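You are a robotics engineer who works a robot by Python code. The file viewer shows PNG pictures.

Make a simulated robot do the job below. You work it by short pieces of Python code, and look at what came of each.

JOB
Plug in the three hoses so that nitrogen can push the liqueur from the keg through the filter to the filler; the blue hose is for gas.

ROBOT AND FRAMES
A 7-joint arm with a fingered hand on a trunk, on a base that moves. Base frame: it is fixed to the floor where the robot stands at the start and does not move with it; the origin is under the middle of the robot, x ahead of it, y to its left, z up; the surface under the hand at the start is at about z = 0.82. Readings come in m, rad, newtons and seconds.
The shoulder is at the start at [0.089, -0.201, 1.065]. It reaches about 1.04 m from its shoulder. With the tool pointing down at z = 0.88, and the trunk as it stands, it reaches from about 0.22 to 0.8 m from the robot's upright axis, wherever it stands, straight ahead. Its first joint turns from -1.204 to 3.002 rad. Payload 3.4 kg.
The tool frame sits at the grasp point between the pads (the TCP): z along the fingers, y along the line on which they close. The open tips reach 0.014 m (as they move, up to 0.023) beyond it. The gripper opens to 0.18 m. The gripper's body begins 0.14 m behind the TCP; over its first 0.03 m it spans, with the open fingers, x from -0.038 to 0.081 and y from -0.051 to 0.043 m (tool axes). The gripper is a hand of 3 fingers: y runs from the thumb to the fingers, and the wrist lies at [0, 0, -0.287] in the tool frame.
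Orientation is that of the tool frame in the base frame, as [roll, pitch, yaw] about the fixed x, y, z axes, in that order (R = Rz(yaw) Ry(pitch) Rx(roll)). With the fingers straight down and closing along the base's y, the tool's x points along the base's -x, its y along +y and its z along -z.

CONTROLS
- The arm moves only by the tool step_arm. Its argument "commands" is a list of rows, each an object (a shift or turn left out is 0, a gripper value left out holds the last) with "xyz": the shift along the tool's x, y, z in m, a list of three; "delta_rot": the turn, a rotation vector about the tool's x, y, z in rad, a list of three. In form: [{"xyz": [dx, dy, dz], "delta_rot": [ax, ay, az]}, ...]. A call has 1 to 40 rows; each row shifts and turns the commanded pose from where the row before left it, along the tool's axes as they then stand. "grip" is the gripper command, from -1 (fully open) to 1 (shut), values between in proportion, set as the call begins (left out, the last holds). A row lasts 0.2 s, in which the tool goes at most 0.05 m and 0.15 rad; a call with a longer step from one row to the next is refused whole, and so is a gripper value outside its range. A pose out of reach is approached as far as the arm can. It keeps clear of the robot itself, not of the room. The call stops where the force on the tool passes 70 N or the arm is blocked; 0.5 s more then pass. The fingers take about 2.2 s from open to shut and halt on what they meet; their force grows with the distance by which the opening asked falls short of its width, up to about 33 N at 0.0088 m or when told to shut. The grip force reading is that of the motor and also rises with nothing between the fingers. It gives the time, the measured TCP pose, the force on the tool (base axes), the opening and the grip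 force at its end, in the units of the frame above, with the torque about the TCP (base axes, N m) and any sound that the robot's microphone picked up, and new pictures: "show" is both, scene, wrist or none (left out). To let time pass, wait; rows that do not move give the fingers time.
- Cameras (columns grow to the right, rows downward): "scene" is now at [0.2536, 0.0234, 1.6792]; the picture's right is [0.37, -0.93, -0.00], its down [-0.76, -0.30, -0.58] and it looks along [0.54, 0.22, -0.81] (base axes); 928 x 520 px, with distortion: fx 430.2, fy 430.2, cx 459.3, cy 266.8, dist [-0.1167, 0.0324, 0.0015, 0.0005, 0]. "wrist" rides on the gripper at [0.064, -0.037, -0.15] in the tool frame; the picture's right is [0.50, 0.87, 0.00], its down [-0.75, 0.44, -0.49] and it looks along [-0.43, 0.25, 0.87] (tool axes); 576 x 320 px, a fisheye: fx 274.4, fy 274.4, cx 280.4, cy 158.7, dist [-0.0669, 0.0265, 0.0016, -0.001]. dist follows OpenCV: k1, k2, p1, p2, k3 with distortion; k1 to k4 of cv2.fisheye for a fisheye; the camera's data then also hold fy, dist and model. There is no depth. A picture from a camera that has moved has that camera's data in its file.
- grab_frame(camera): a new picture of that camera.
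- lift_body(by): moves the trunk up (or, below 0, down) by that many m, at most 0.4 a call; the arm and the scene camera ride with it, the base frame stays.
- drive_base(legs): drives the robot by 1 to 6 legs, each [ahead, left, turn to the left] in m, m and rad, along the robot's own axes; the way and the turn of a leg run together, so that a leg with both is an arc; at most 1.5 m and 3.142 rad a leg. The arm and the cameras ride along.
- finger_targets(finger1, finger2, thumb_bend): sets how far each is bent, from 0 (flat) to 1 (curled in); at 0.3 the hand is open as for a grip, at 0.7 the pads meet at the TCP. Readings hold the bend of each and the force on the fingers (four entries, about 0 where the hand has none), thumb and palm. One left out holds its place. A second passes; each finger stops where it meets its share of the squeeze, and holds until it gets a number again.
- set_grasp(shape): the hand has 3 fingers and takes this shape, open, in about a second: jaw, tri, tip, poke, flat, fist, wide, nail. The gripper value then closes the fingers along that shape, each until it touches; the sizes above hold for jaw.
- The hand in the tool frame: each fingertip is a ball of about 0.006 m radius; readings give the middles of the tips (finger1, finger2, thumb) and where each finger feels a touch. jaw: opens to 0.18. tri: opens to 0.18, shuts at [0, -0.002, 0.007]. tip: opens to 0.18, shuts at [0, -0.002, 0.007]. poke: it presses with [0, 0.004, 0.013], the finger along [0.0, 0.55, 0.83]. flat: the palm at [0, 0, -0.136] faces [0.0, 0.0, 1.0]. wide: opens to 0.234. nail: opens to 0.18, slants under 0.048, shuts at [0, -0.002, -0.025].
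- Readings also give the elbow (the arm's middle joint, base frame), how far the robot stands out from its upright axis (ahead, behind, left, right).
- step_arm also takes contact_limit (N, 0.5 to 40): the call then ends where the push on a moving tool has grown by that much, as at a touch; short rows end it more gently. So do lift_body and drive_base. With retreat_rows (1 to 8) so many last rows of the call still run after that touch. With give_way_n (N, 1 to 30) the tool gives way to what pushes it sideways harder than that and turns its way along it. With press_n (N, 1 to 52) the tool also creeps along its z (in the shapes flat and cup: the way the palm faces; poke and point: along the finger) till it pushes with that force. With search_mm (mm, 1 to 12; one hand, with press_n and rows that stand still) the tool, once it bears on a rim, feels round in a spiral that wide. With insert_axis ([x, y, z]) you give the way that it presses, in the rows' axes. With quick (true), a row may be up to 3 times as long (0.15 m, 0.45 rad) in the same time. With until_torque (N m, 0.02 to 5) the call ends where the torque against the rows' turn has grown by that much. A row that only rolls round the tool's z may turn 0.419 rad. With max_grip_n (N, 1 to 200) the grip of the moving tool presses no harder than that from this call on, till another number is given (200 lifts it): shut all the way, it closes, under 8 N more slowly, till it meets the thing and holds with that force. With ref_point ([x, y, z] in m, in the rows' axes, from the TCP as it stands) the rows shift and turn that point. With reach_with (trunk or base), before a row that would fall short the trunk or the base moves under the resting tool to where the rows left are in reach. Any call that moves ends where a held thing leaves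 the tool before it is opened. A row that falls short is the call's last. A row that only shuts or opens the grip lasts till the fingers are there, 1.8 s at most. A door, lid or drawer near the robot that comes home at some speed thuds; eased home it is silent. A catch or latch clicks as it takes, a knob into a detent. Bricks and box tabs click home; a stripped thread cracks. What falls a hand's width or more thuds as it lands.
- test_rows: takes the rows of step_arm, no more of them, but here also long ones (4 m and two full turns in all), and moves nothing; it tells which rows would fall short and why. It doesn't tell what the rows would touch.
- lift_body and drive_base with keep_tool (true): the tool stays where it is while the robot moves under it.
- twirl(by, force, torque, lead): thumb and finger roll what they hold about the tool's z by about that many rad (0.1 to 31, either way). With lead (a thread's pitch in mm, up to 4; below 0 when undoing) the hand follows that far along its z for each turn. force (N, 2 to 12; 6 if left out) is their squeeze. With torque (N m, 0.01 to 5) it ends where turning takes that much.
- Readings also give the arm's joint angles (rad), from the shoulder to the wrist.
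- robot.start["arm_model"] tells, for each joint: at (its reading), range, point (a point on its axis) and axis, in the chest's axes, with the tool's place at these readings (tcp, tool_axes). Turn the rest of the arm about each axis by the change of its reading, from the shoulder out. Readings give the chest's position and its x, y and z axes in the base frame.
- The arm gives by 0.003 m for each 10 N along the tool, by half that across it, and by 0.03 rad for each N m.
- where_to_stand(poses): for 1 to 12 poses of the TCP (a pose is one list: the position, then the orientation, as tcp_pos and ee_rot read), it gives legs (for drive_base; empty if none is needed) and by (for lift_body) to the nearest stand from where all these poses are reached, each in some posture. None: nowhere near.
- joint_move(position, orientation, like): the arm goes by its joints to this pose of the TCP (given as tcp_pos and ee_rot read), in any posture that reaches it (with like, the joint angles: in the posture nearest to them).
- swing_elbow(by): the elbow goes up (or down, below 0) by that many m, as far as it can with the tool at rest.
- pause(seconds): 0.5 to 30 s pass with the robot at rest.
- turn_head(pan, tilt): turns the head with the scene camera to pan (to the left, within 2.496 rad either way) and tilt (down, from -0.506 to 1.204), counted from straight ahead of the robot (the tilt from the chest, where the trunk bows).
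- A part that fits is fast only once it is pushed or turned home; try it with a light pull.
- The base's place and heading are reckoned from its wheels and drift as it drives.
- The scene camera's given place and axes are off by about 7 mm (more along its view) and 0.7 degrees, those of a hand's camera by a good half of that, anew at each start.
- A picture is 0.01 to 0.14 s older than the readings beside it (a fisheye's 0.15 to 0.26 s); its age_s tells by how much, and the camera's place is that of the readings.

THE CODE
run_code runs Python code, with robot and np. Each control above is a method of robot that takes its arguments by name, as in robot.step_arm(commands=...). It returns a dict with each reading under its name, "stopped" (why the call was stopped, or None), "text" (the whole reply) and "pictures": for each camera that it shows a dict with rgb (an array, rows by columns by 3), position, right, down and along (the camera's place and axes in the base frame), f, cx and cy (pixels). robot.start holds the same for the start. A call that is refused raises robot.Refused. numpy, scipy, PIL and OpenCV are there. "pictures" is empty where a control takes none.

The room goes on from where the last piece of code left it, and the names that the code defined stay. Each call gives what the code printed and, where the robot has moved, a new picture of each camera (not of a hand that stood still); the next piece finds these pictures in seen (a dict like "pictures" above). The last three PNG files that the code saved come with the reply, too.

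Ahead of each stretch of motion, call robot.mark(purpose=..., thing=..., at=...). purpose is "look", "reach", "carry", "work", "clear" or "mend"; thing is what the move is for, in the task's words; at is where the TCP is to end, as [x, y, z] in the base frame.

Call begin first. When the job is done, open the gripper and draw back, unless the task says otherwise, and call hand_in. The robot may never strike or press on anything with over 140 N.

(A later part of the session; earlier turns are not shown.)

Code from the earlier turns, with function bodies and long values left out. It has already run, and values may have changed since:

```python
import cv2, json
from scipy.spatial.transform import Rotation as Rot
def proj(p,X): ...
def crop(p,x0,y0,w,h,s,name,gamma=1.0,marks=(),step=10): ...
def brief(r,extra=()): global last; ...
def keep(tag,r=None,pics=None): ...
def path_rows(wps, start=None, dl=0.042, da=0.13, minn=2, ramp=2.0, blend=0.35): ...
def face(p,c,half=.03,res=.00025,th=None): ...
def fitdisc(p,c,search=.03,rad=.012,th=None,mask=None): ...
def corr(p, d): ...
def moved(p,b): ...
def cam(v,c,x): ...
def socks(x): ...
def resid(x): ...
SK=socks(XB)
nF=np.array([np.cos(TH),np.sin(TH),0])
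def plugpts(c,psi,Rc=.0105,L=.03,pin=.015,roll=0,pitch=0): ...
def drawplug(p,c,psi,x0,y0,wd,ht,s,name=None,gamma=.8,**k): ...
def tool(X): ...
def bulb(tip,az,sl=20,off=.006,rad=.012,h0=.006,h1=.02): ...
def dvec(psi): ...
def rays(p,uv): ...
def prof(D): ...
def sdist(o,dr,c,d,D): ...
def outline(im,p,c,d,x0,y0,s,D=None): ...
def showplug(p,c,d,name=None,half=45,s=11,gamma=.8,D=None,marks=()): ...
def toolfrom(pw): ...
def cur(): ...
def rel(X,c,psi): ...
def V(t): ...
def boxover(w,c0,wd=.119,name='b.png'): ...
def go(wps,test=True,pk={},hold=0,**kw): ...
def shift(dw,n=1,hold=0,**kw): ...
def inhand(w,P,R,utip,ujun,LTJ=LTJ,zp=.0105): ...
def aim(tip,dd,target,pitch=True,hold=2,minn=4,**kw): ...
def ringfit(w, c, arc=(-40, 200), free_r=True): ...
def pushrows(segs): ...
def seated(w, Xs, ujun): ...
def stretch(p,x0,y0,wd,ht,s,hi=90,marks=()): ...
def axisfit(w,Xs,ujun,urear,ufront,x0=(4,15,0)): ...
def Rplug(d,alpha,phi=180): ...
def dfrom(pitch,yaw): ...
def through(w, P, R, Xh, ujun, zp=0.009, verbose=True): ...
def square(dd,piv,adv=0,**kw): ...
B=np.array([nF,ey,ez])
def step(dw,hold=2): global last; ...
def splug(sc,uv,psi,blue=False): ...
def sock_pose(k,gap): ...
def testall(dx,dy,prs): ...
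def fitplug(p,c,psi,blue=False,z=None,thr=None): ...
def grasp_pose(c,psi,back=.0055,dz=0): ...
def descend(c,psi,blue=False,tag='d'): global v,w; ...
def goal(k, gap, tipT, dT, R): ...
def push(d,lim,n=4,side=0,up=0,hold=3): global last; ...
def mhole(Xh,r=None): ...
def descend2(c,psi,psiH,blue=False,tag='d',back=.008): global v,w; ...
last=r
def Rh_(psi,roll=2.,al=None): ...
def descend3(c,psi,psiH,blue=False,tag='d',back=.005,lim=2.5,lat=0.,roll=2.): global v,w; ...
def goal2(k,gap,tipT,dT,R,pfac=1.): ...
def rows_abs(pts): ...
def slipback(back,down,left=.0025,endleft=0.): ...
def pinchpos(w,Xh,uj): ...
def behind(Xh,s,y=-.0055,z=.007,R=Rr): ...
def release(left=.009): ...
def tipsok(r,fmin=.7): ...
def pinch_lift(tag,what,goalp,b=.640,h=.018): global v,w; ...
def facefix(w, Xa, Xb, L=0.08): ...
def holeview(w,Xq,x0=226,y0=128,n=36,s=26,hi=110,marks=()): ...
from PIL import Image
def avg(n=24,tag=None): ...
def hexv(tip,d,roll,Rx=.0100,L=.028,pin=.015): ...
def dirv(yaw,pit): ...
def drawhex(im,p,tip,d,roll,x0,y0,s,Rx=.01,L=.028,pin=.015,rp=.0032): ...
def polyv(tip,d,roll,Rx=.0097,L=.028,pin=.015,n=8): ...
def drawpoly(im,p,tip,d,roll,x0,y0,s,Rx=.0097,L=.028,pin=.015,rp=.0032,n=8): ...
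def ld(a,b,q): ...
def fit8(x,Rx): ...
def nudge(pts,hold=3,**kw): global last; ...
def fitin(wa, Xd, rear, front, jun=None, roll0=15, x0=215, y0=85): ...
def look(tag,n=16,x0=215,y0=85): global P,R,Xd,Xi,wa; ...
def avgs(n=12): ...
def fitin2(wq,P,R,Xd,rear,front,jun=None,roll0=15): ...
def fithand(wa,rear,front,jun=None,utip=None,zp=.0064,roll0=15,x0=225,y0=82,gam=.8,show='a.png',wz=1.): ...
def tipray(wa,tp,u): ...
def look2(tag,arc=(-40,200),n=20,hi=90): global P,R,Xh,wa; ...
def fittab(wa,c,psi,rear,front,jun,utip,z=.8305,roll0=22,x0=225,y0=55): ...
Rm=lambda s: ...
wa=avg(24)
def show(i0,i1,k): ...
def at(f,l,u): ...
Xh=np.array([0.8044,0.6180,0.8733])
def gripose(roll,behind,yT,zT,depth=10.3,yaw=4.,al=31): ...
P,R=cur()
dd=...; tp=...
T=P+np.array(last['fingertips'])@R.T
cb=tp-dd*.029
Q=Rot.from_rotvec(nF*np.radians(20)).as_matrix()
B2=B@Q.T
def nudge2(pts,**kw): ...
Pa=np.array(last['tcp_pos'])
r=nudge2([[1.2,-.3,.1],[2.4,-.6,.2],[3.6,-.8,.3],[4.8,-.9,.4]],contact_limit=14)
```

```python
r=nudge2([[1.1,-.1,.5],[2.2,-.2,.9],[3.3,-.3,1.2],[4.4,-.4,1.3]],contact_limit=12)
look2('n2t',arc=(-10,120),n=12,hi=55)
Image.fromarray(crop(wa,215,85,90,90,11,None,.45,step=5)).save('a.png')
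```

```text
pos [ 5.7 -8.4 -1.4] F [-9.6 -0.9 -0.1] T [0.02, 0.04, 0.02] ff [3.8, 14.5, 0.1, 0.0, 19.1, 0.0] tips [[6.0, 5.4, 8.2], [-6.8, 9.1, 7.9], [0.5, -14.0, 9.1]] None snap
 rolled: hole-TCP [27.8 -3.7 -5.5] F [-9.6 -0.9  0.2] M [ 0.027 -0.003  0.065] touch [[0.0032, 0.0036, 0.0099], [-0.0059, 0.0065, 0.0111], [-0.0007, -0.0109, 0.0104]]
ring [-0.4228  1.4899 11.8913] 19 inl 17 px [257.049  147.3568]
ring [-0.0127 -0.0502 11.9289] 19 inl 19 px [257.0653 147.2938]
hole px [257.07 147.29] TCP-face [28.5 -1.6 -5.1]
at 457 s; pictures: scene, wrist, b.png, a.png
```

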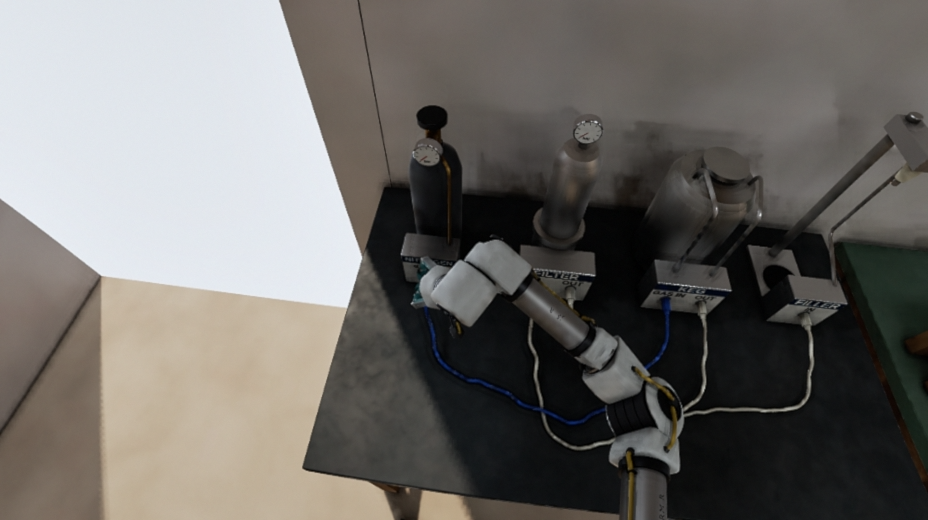

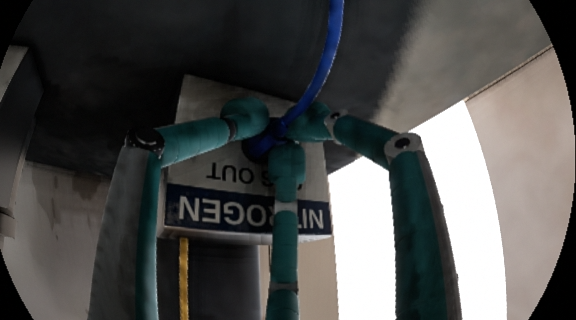

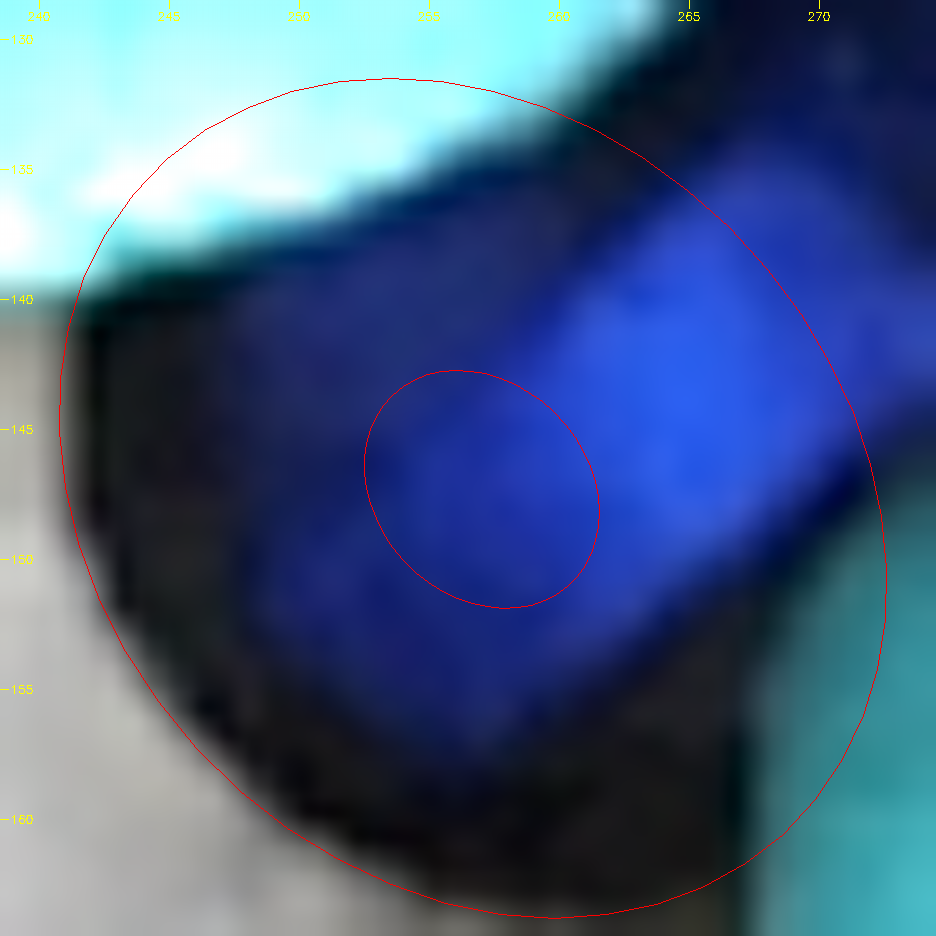

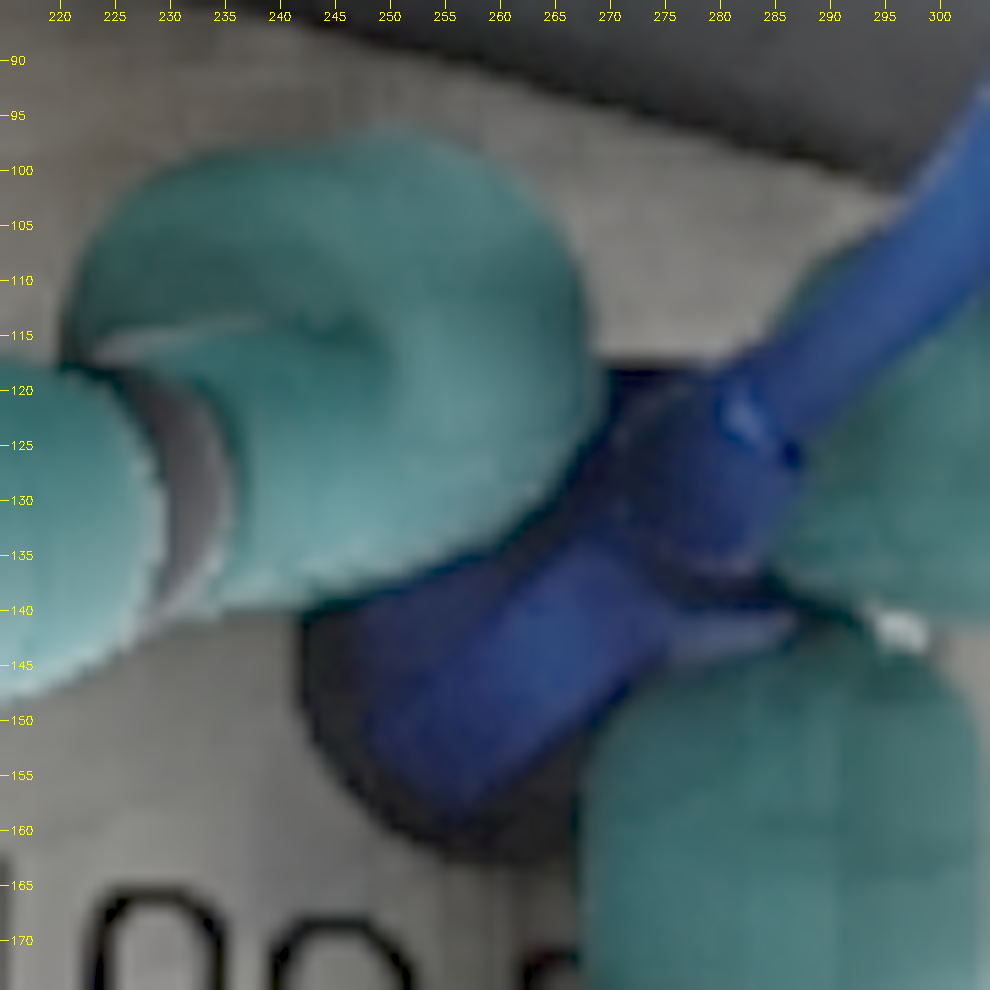

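```python
r=nudge2([[1,-.2,0],[2,-.4,0]],hold=2,contact_limit=6)
robot.mark(purpose="work",thing="light pull on blue hose plug in NITROGEN GAS OUT",at=[float(x) for x in np.array(last['tcp_pos'])-nF*.004])
r=nudge2([[-2,0,0],[-4,0,0],[-6,0,0],[-7.5,0,0],[-9,0,0]],hold=3)
look2('n2u',arc=(-10,120),n=12,hi=55)
Image.fromarray(crop(wa,215,85,90,90,11,None,.45,step=5)).save('a.png')
```

```text
pos [ 6.2 -8.4 -1.4] F [-13.   -1.5   0.1] T [-0.01, 0.11, 0.04] ff [4.3, 14.9, 0.1, 0.0, 19.5, 0.0] tips [[6.4, 4.7, 7.5], [-6.8, 9.1, 7.9], [0.5, -14.0, 9.1]] None None
 rolled: hole-TCP [27.3 -2.8 -4.3] F [-13.   -1.4   0.6] M [0.001 0.079 0.075] touch [[0.0024, 0.0042, 0.0099], [-0.0063, 0.0061, 0.0106], [-0.0013, -0.0112, 0.0088]]
pos [ 2.4 -9.3 -1.6] F [ 2.1  1.4 -0.2] T [-0.02, -0.06, 0.09] ff [2.1, 14.0, 0.0, 0.1, 15.8, 0.0] tips [[5.4, 5.0, 8.0], [-7.0, 9.8, 8.5], [-0.4, -12.9, 9.9]] None None
 rolled: hole-TCP [31.1 -1.9 -4.4] F [ 2.1  1.3 -0.7] M [-0.029 -0.038  0.061] touch [[0.0009, 0.005, 0.0095], [-0.0082, 0.006, 0.0106], [-0.0011, -0.0109, 0.0089]]
ring [ 0.5342  0.0314 12.1627] 19 inl 17 px [257.5338 148.0604]
ring [-0.155  -0.3477 12.4495] 19 inl 17 px [257.7359 147.6408]
hole px [257.74 147.64] TCP-face [29.1 -0.9 -5. ]
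at 460 s; pictures: scene, wrist, b.png, a.png
```

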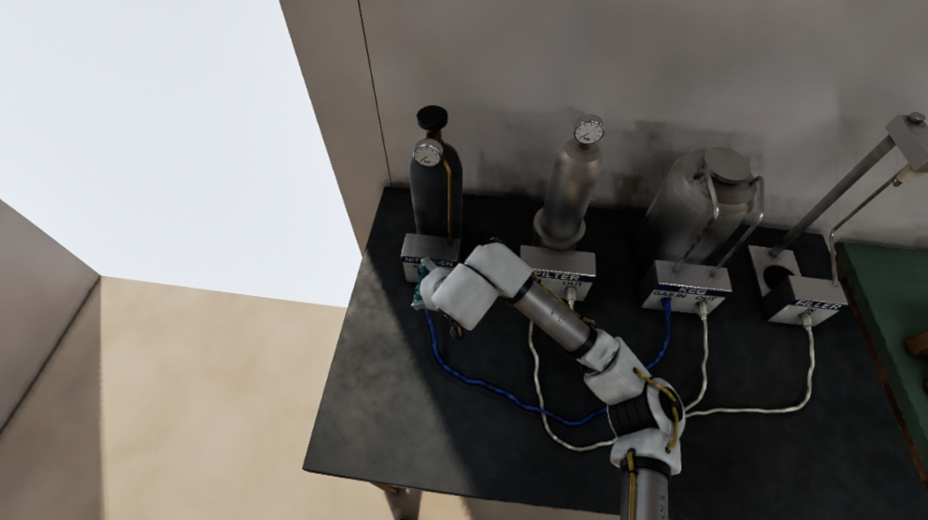

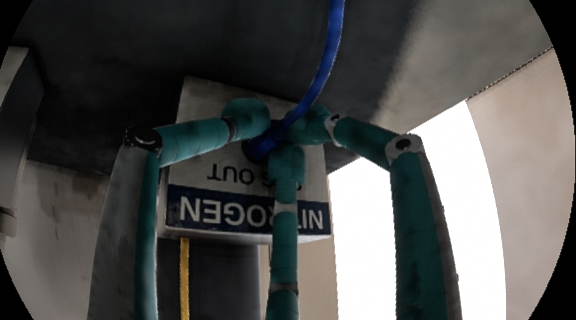

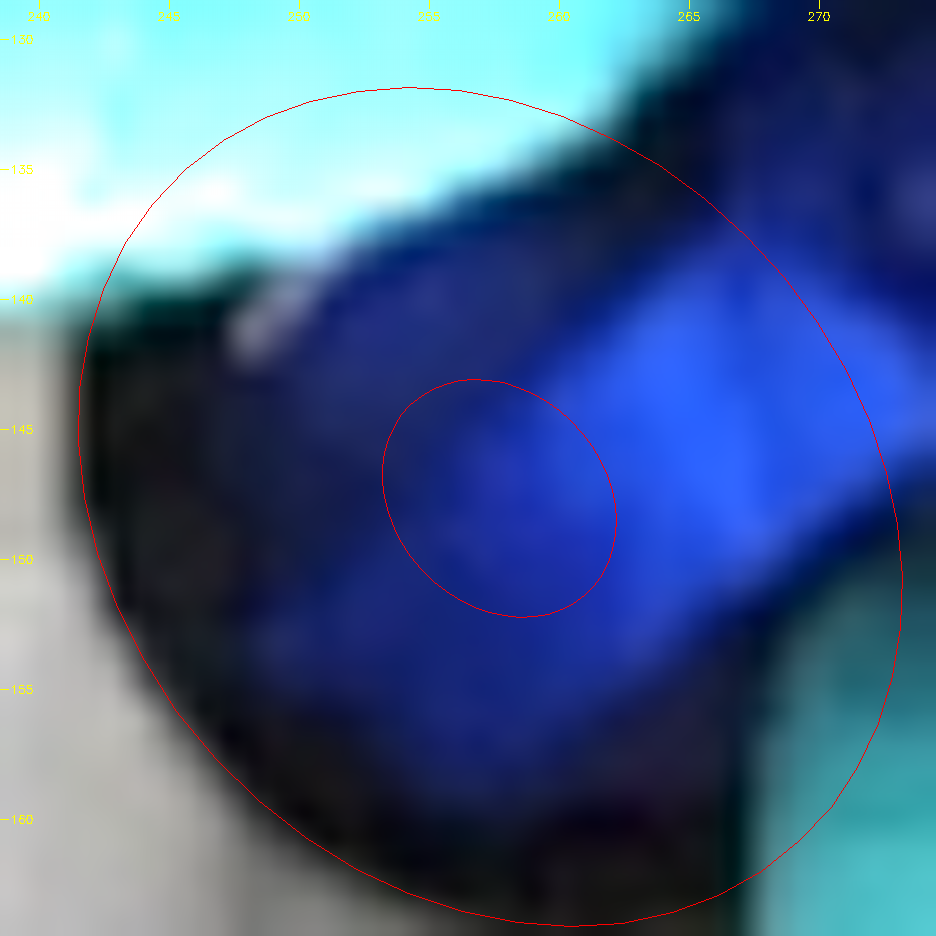

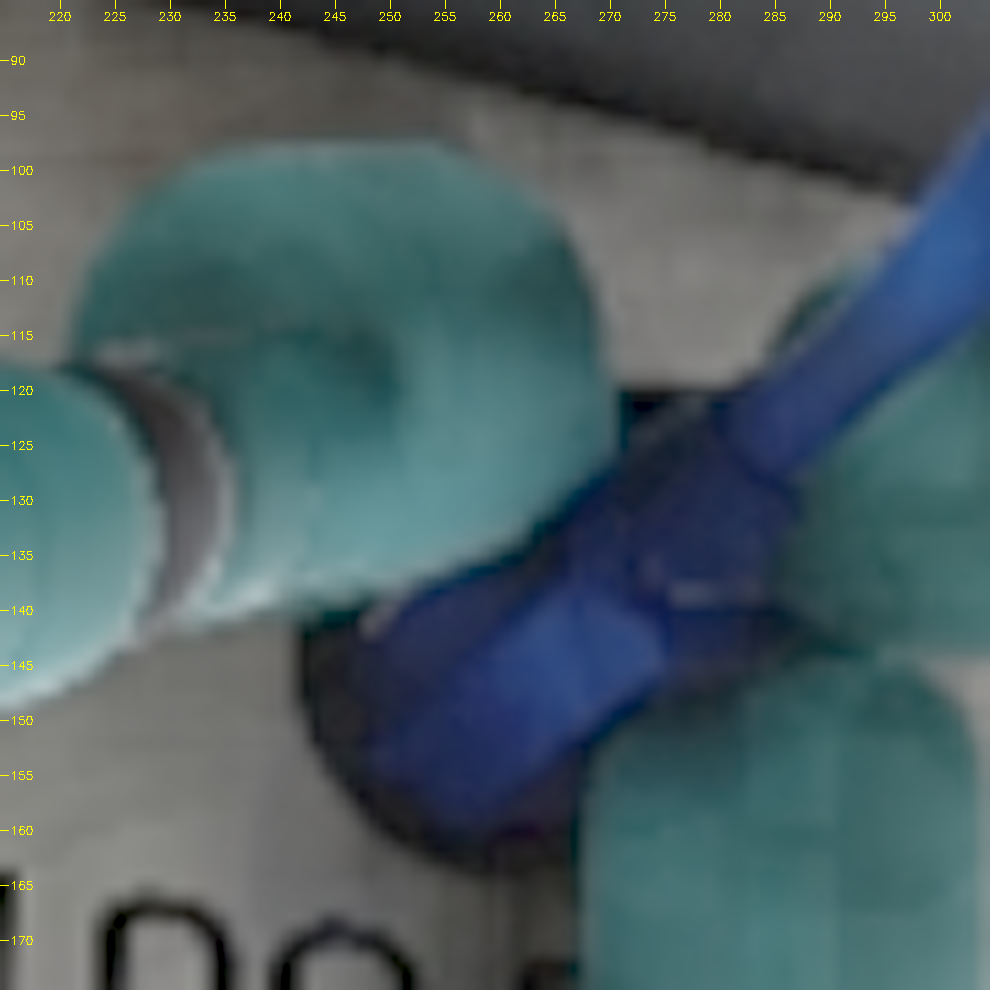

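```python
r=nudge2([[-1.3,0,0]],hold=3)
look2('n2v',arc=(-10,120),n=12,hi=55)
Image.fromarray(crop(wa,215,85,90,90,11,None,.45,step=5)).save('a.png')
```

```text
pos [ 2.4 -9.  -1.7] F [4.2 2.3 0.2] T [0.03, -0.05, 0.05] ff [1.1, 16.1, 0.0, 0.0, 17.1, 0.1] tips [[5.3, 1.3, 7.6], [-5.9, 7.8, 8.8], [-0.3, -15.7, 7.8]] None None
 rolled: hole-TCP [31.1 -2.6 -4.4] F [ 4.2  2.2 -0.6] M [ 0.017 -0.031 -0.015] touch [[0.002, 0.0026, 0.0103], [-0.0055, 0.0046, 0.0106], [-0.0003, -0.0125, 0.0082]]
ring [-0.7219 -0.0877 11.8496] 18 inl 17 px [256.9193 148.7031]
ring [ 0.1046  0.1061 11.7155] 20 inl 17 px [256.7822 148.8165]
hole px [256.78 148.82] TCP-face [30.3 -1.1 -4.6]
at 461 s; pictures: scene, wrist, b.png, a.png
```

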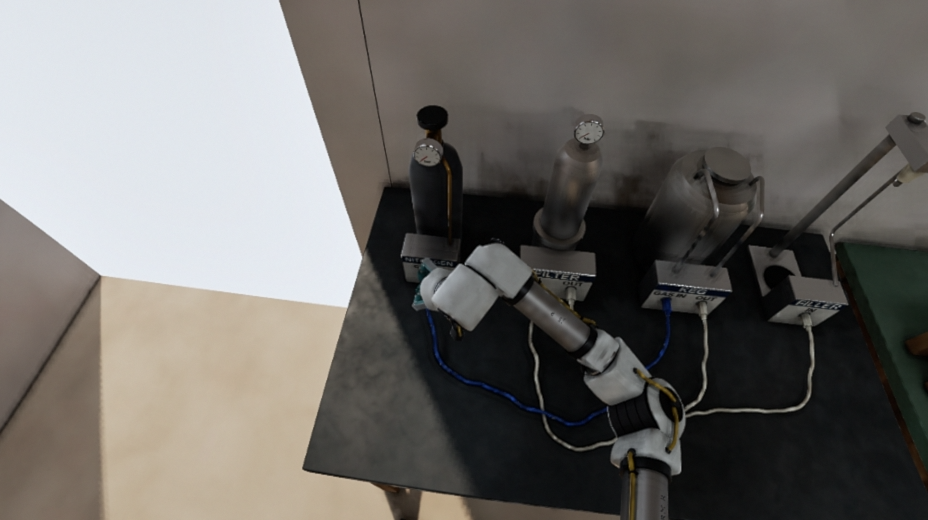

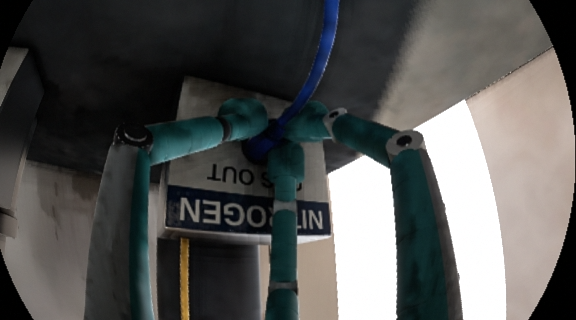

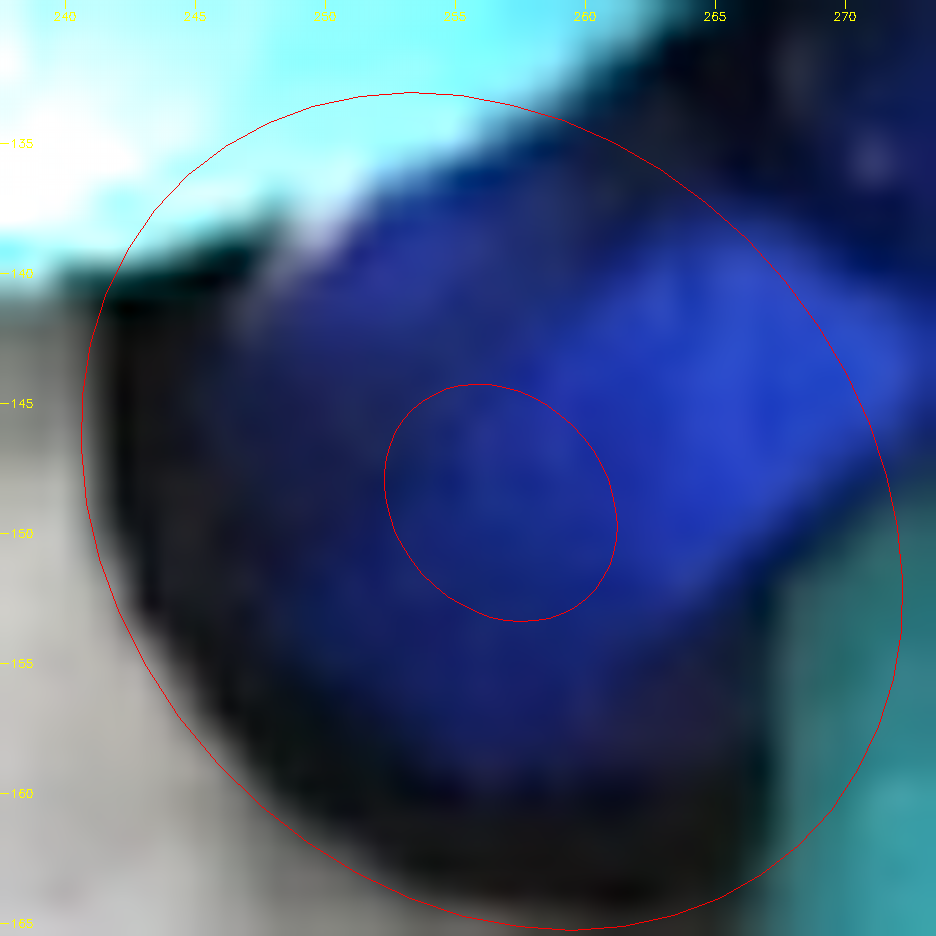

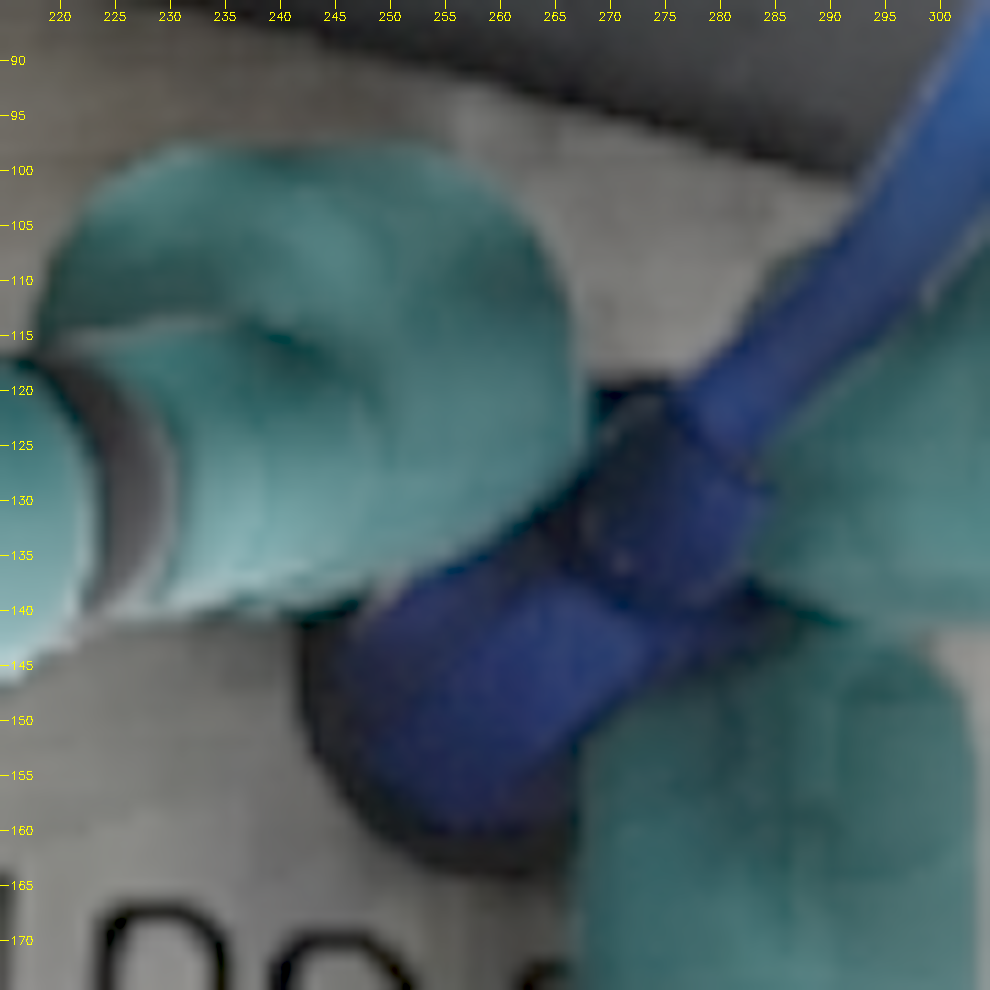

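```python
p1,R1=gripose(20,11.5,-15,5,depth=14.5)
pup=p1+B2.T@np.array([-.018,0,.04])
robot.mark(purpose="clear",thing="blue hose plug",at=[float(x) for x in pup])
r=robot.finger_targets(thumb_bend=.572);brief(r)
r=nudge2([[1,6,.2],[1,12,.5],[-3,12.5,9],[-10,12.5,24],[-17,12.5,40]],hold=0)
if r['stopped'] and 'left the tool' in r['stopped']:
    P,R=cur()
    wp=[(p1,R)] if (B2@(Xh-P))[2]>-9 else []
    r=go(wp+[(pup,R)],pk=dict(dl=.012,ramp=1))
wa=avg(12);P,R=cur();u=proj(wa,Xh);print(u)
Image.fromarray(crop(wa,u[0]-35,u[1]-50,90,90,11,None,.5,step=5,marks=[u])).save('a.png')
```

```text
{'stopped': None, 't': 462.2, 'tcp_pos': [0.7718, 0.6215, 0.8807], 'ee_rot': [2.726, 0.533, 3.023], 'force': [2.3, 6.5, 4.0], 'torque': [0.05, -0.04, 0.09], 'finger_gap': 0.0273, 'gripper_force': 4.4, 'bend': [0.7, 0.7, 0.56], 'finger forces': [0.1, 9.1, 0.1, 0.1, 0.0, 0.1], 'fingertips': [[0.0059, 0.0025, 0.0078], [-0.005, 0.0025, 0.0092], [-0.0004, -0.0382, 0.0075]], 'joint angles': [1.508, 0.25, -1.009, 1.593, -2.231, 1.477, 2.695]}
  + mean force [1.81, 6.96, 2.47]
  + touch [None, [-0.0044, -0.0006, 0.0108], None]
pos [-16.8 -11.3  42.5] F [-0.4  0.  -1. ] T [0.02, -0.02, -0.01] ff [0.0, 0.0, 0.0, 0.1, 0.0, 0.0] tips [[5.9, 2.5, 7.8], [-6.2, 2.9, 6.8], [0.0, -36.9, 7.3]] None None
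 rolled: hole-TCP [ 50.2 -15.  -46.9] F [-0.4 -0.3 -0.9] M [ 0.021 -0.089  0.02 ] touch None
[249.3852 111.2254]
at 464 s; pictures: scene, wrist, a.png
```

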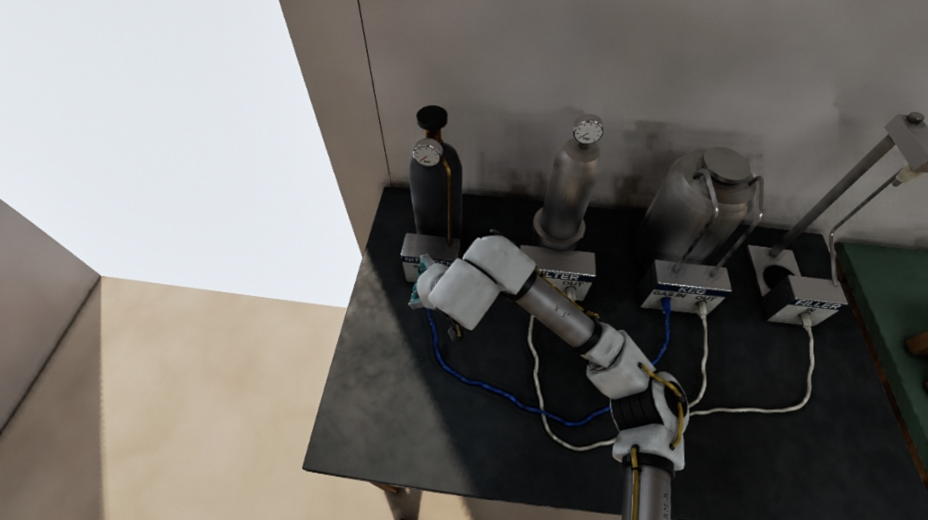

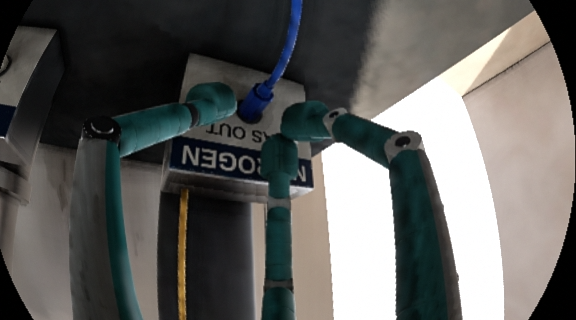

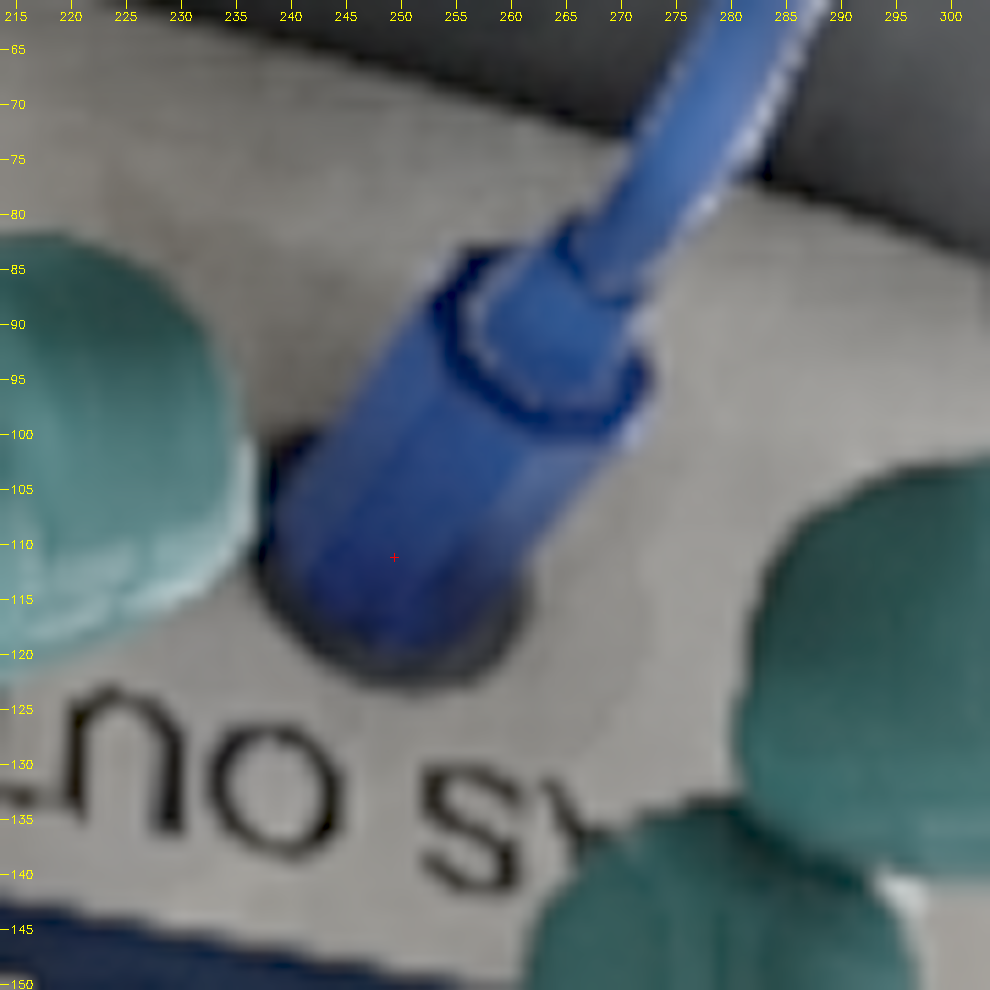

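```python
P,R=cur()
Rf=Rh_(0,0,25)
pf=np.array([.42,.22,1.04])
wps=[(P+np.array([-.07,-.02,.07]),R),(pf,Rf)]
rows=path_rows(wps);print(len(rows),robot.test_rows(commands=rows)['text'])
robot.mark(purpose="clear",thing="hoses",at=[float(x) for x in pf])
r=go(wps,grip=-1)
sa=avgs(12) if 'avgs' in globals() else None
print(type(sa))
```

```text
16 every row is in reach
fingertips at the last pose, as now bent (base frame): [[0.417, 0.223, 1.033], [0.428, 0.223, 1.038], [0.422, 0.184, 1.036]]
{'stopped': None, 't': 468.0, 'tcp_pos': [0.4199, 0.2227, 1.0417], 'ee_rot': [-3.14, 0.431, 3.14], 'force': [0.9, -1.1, 0.5], 'torque': [0.01, 0.02, -0.01], 'finger_gap': 0.1798, 'gripper_force': 0.0, 'bend': [0.3, 0.3, 0.3], 'finger forces': [0.1, 0.0, 0.0, 0.0, 0.0, 0.0], 'fingertips': [[0.0839, 0.0484, 0.0068], [-0.0846, 0.0483, 0.0068], [0.0, -0.0971, 0.0074]], 'joint angles': [2.327, 1.29, -1.121, 2.389, -1.143, 1.916, 2.751]}
  + joints allow a turn about the tool's z of [0.175, -5.76]
rows 16 err mm [-0.1  2.7  1.7] deg [-0.0826  0.3056 -0.1296]
<class 'dict'>
at 468 s; pictures: scene, wrist
```

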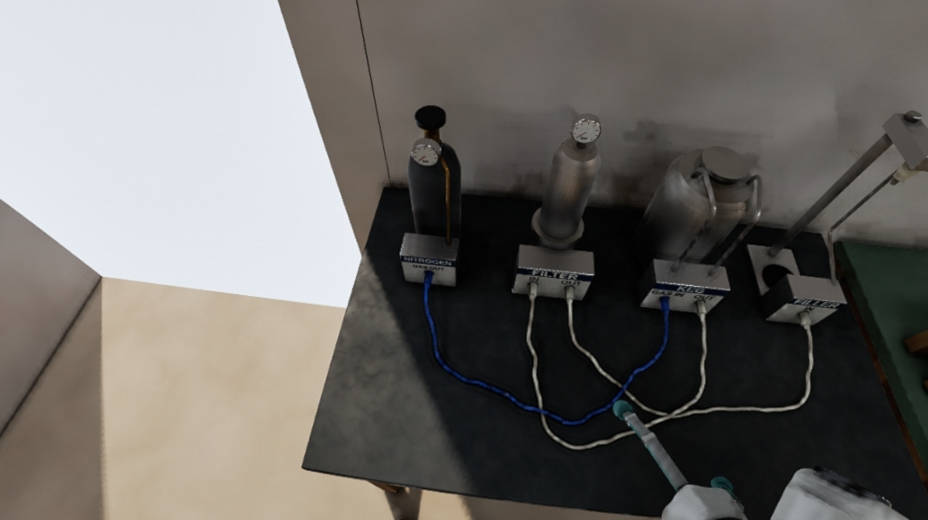

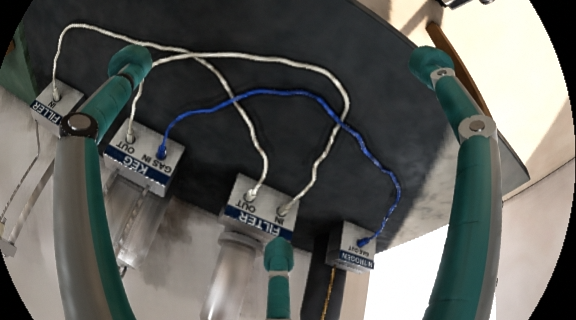

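```python
wa=avg(16)
tiles=[]
for k in ['N2','Fin','Fout','Kin','Kout','Fill']:
    u=proj(sa,SK[k]);c=crop(sa,u[0]-22,u[1]-18,44,48,9,None,.7,step=100);cv2.putText(c,k,(5,420),0,.8,(255,255,0),2);tiles.append(c)
Image.fromarray(np.vstack([np.hstack(tiles[:3]),np.hstack(tiles[3:])])).save('a.png')
Image.fromarray(crop(sa,500,270,330,200,4,None,.7,step=50)).save('b.png')
Image.fromarray(crop(wa,20,10,400,270,3,None,.9,step=50)).save('c.png')
```

```text
at 468 s; pictures: a.png, b.png, c.png
```

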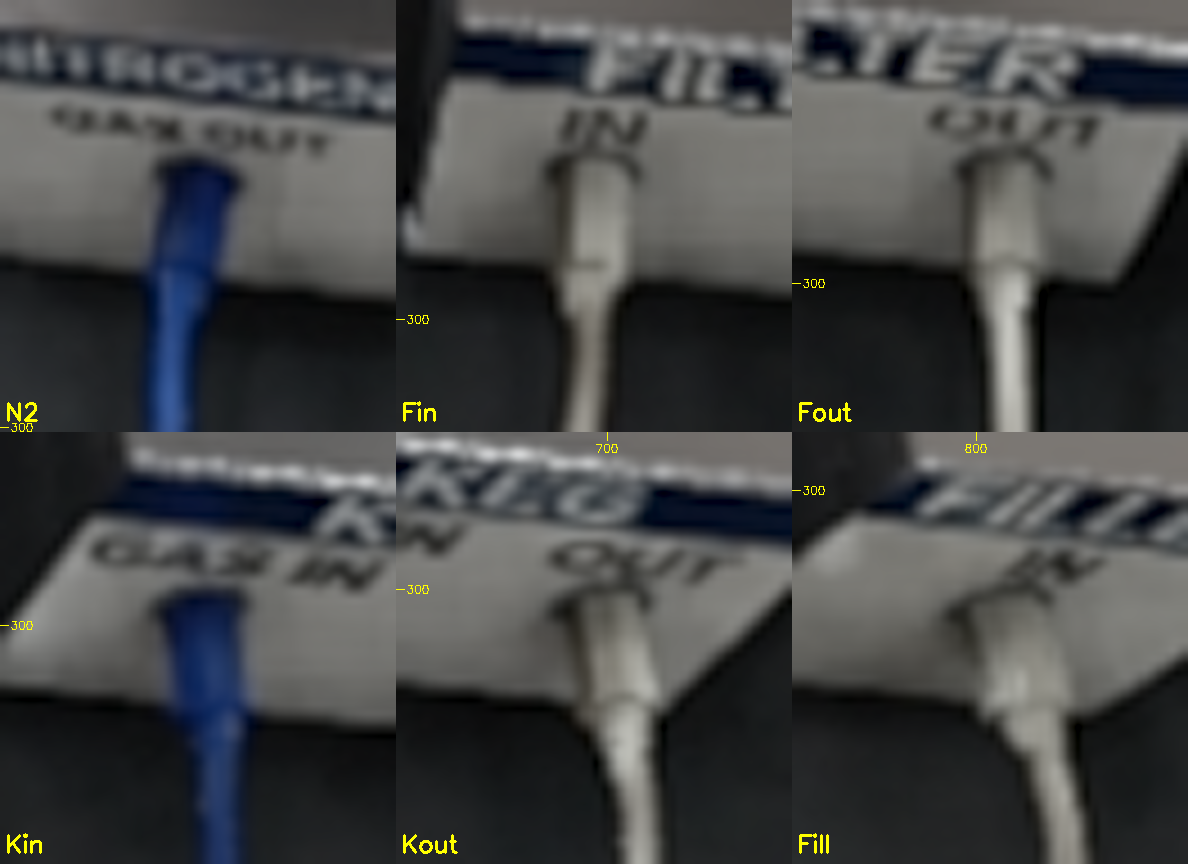

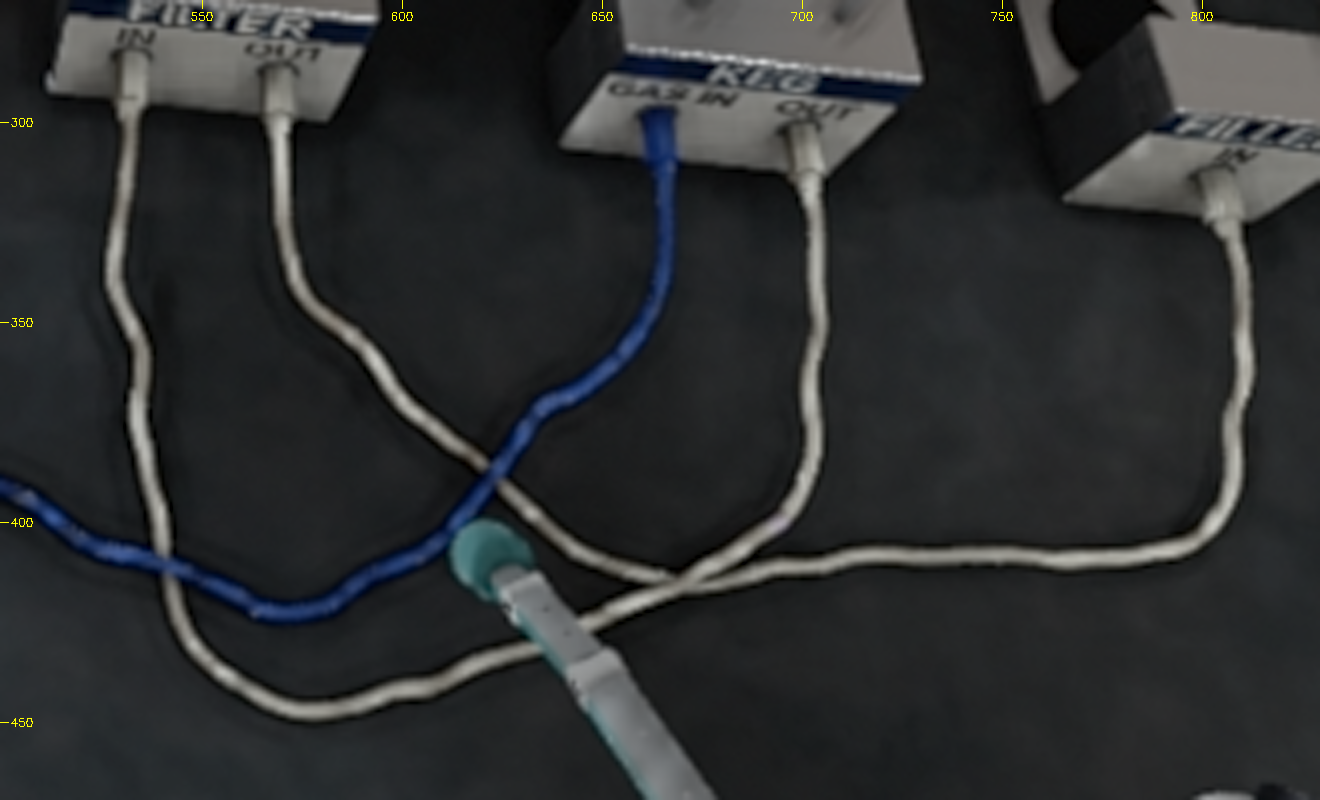

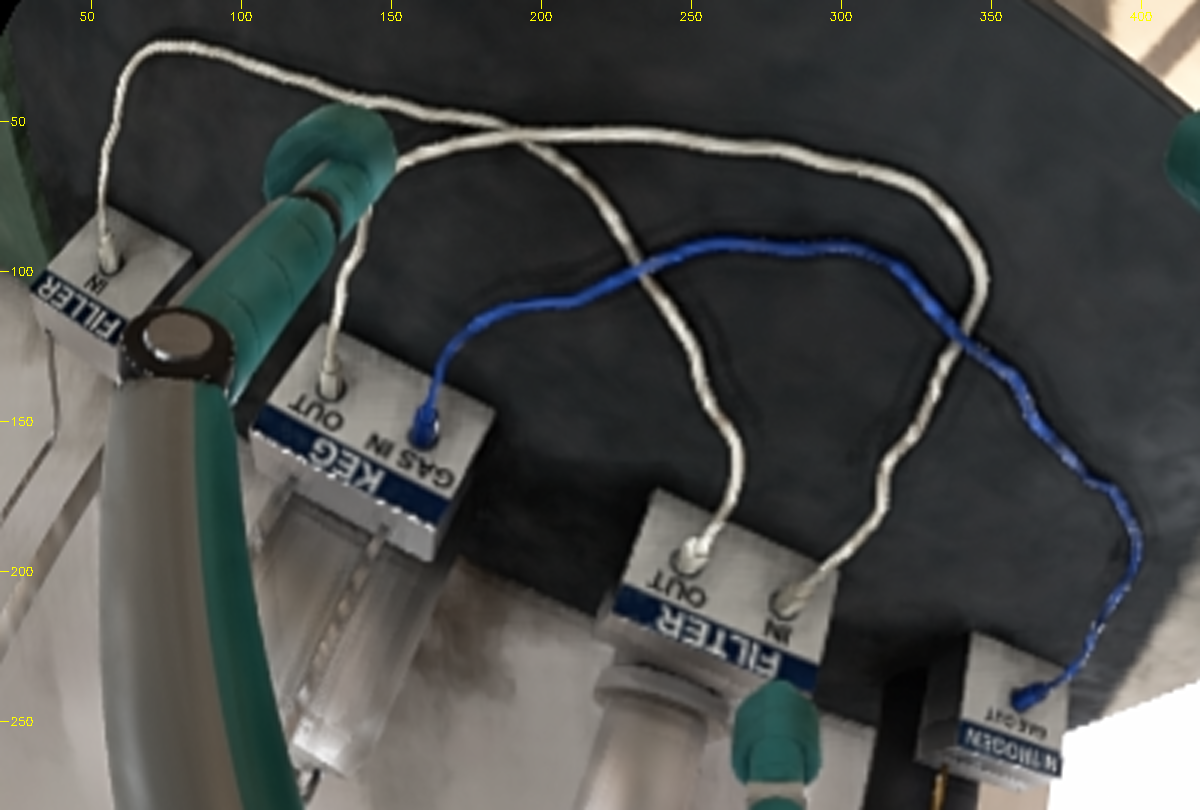

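Request:
hand_in()

```text
Handed in.
```

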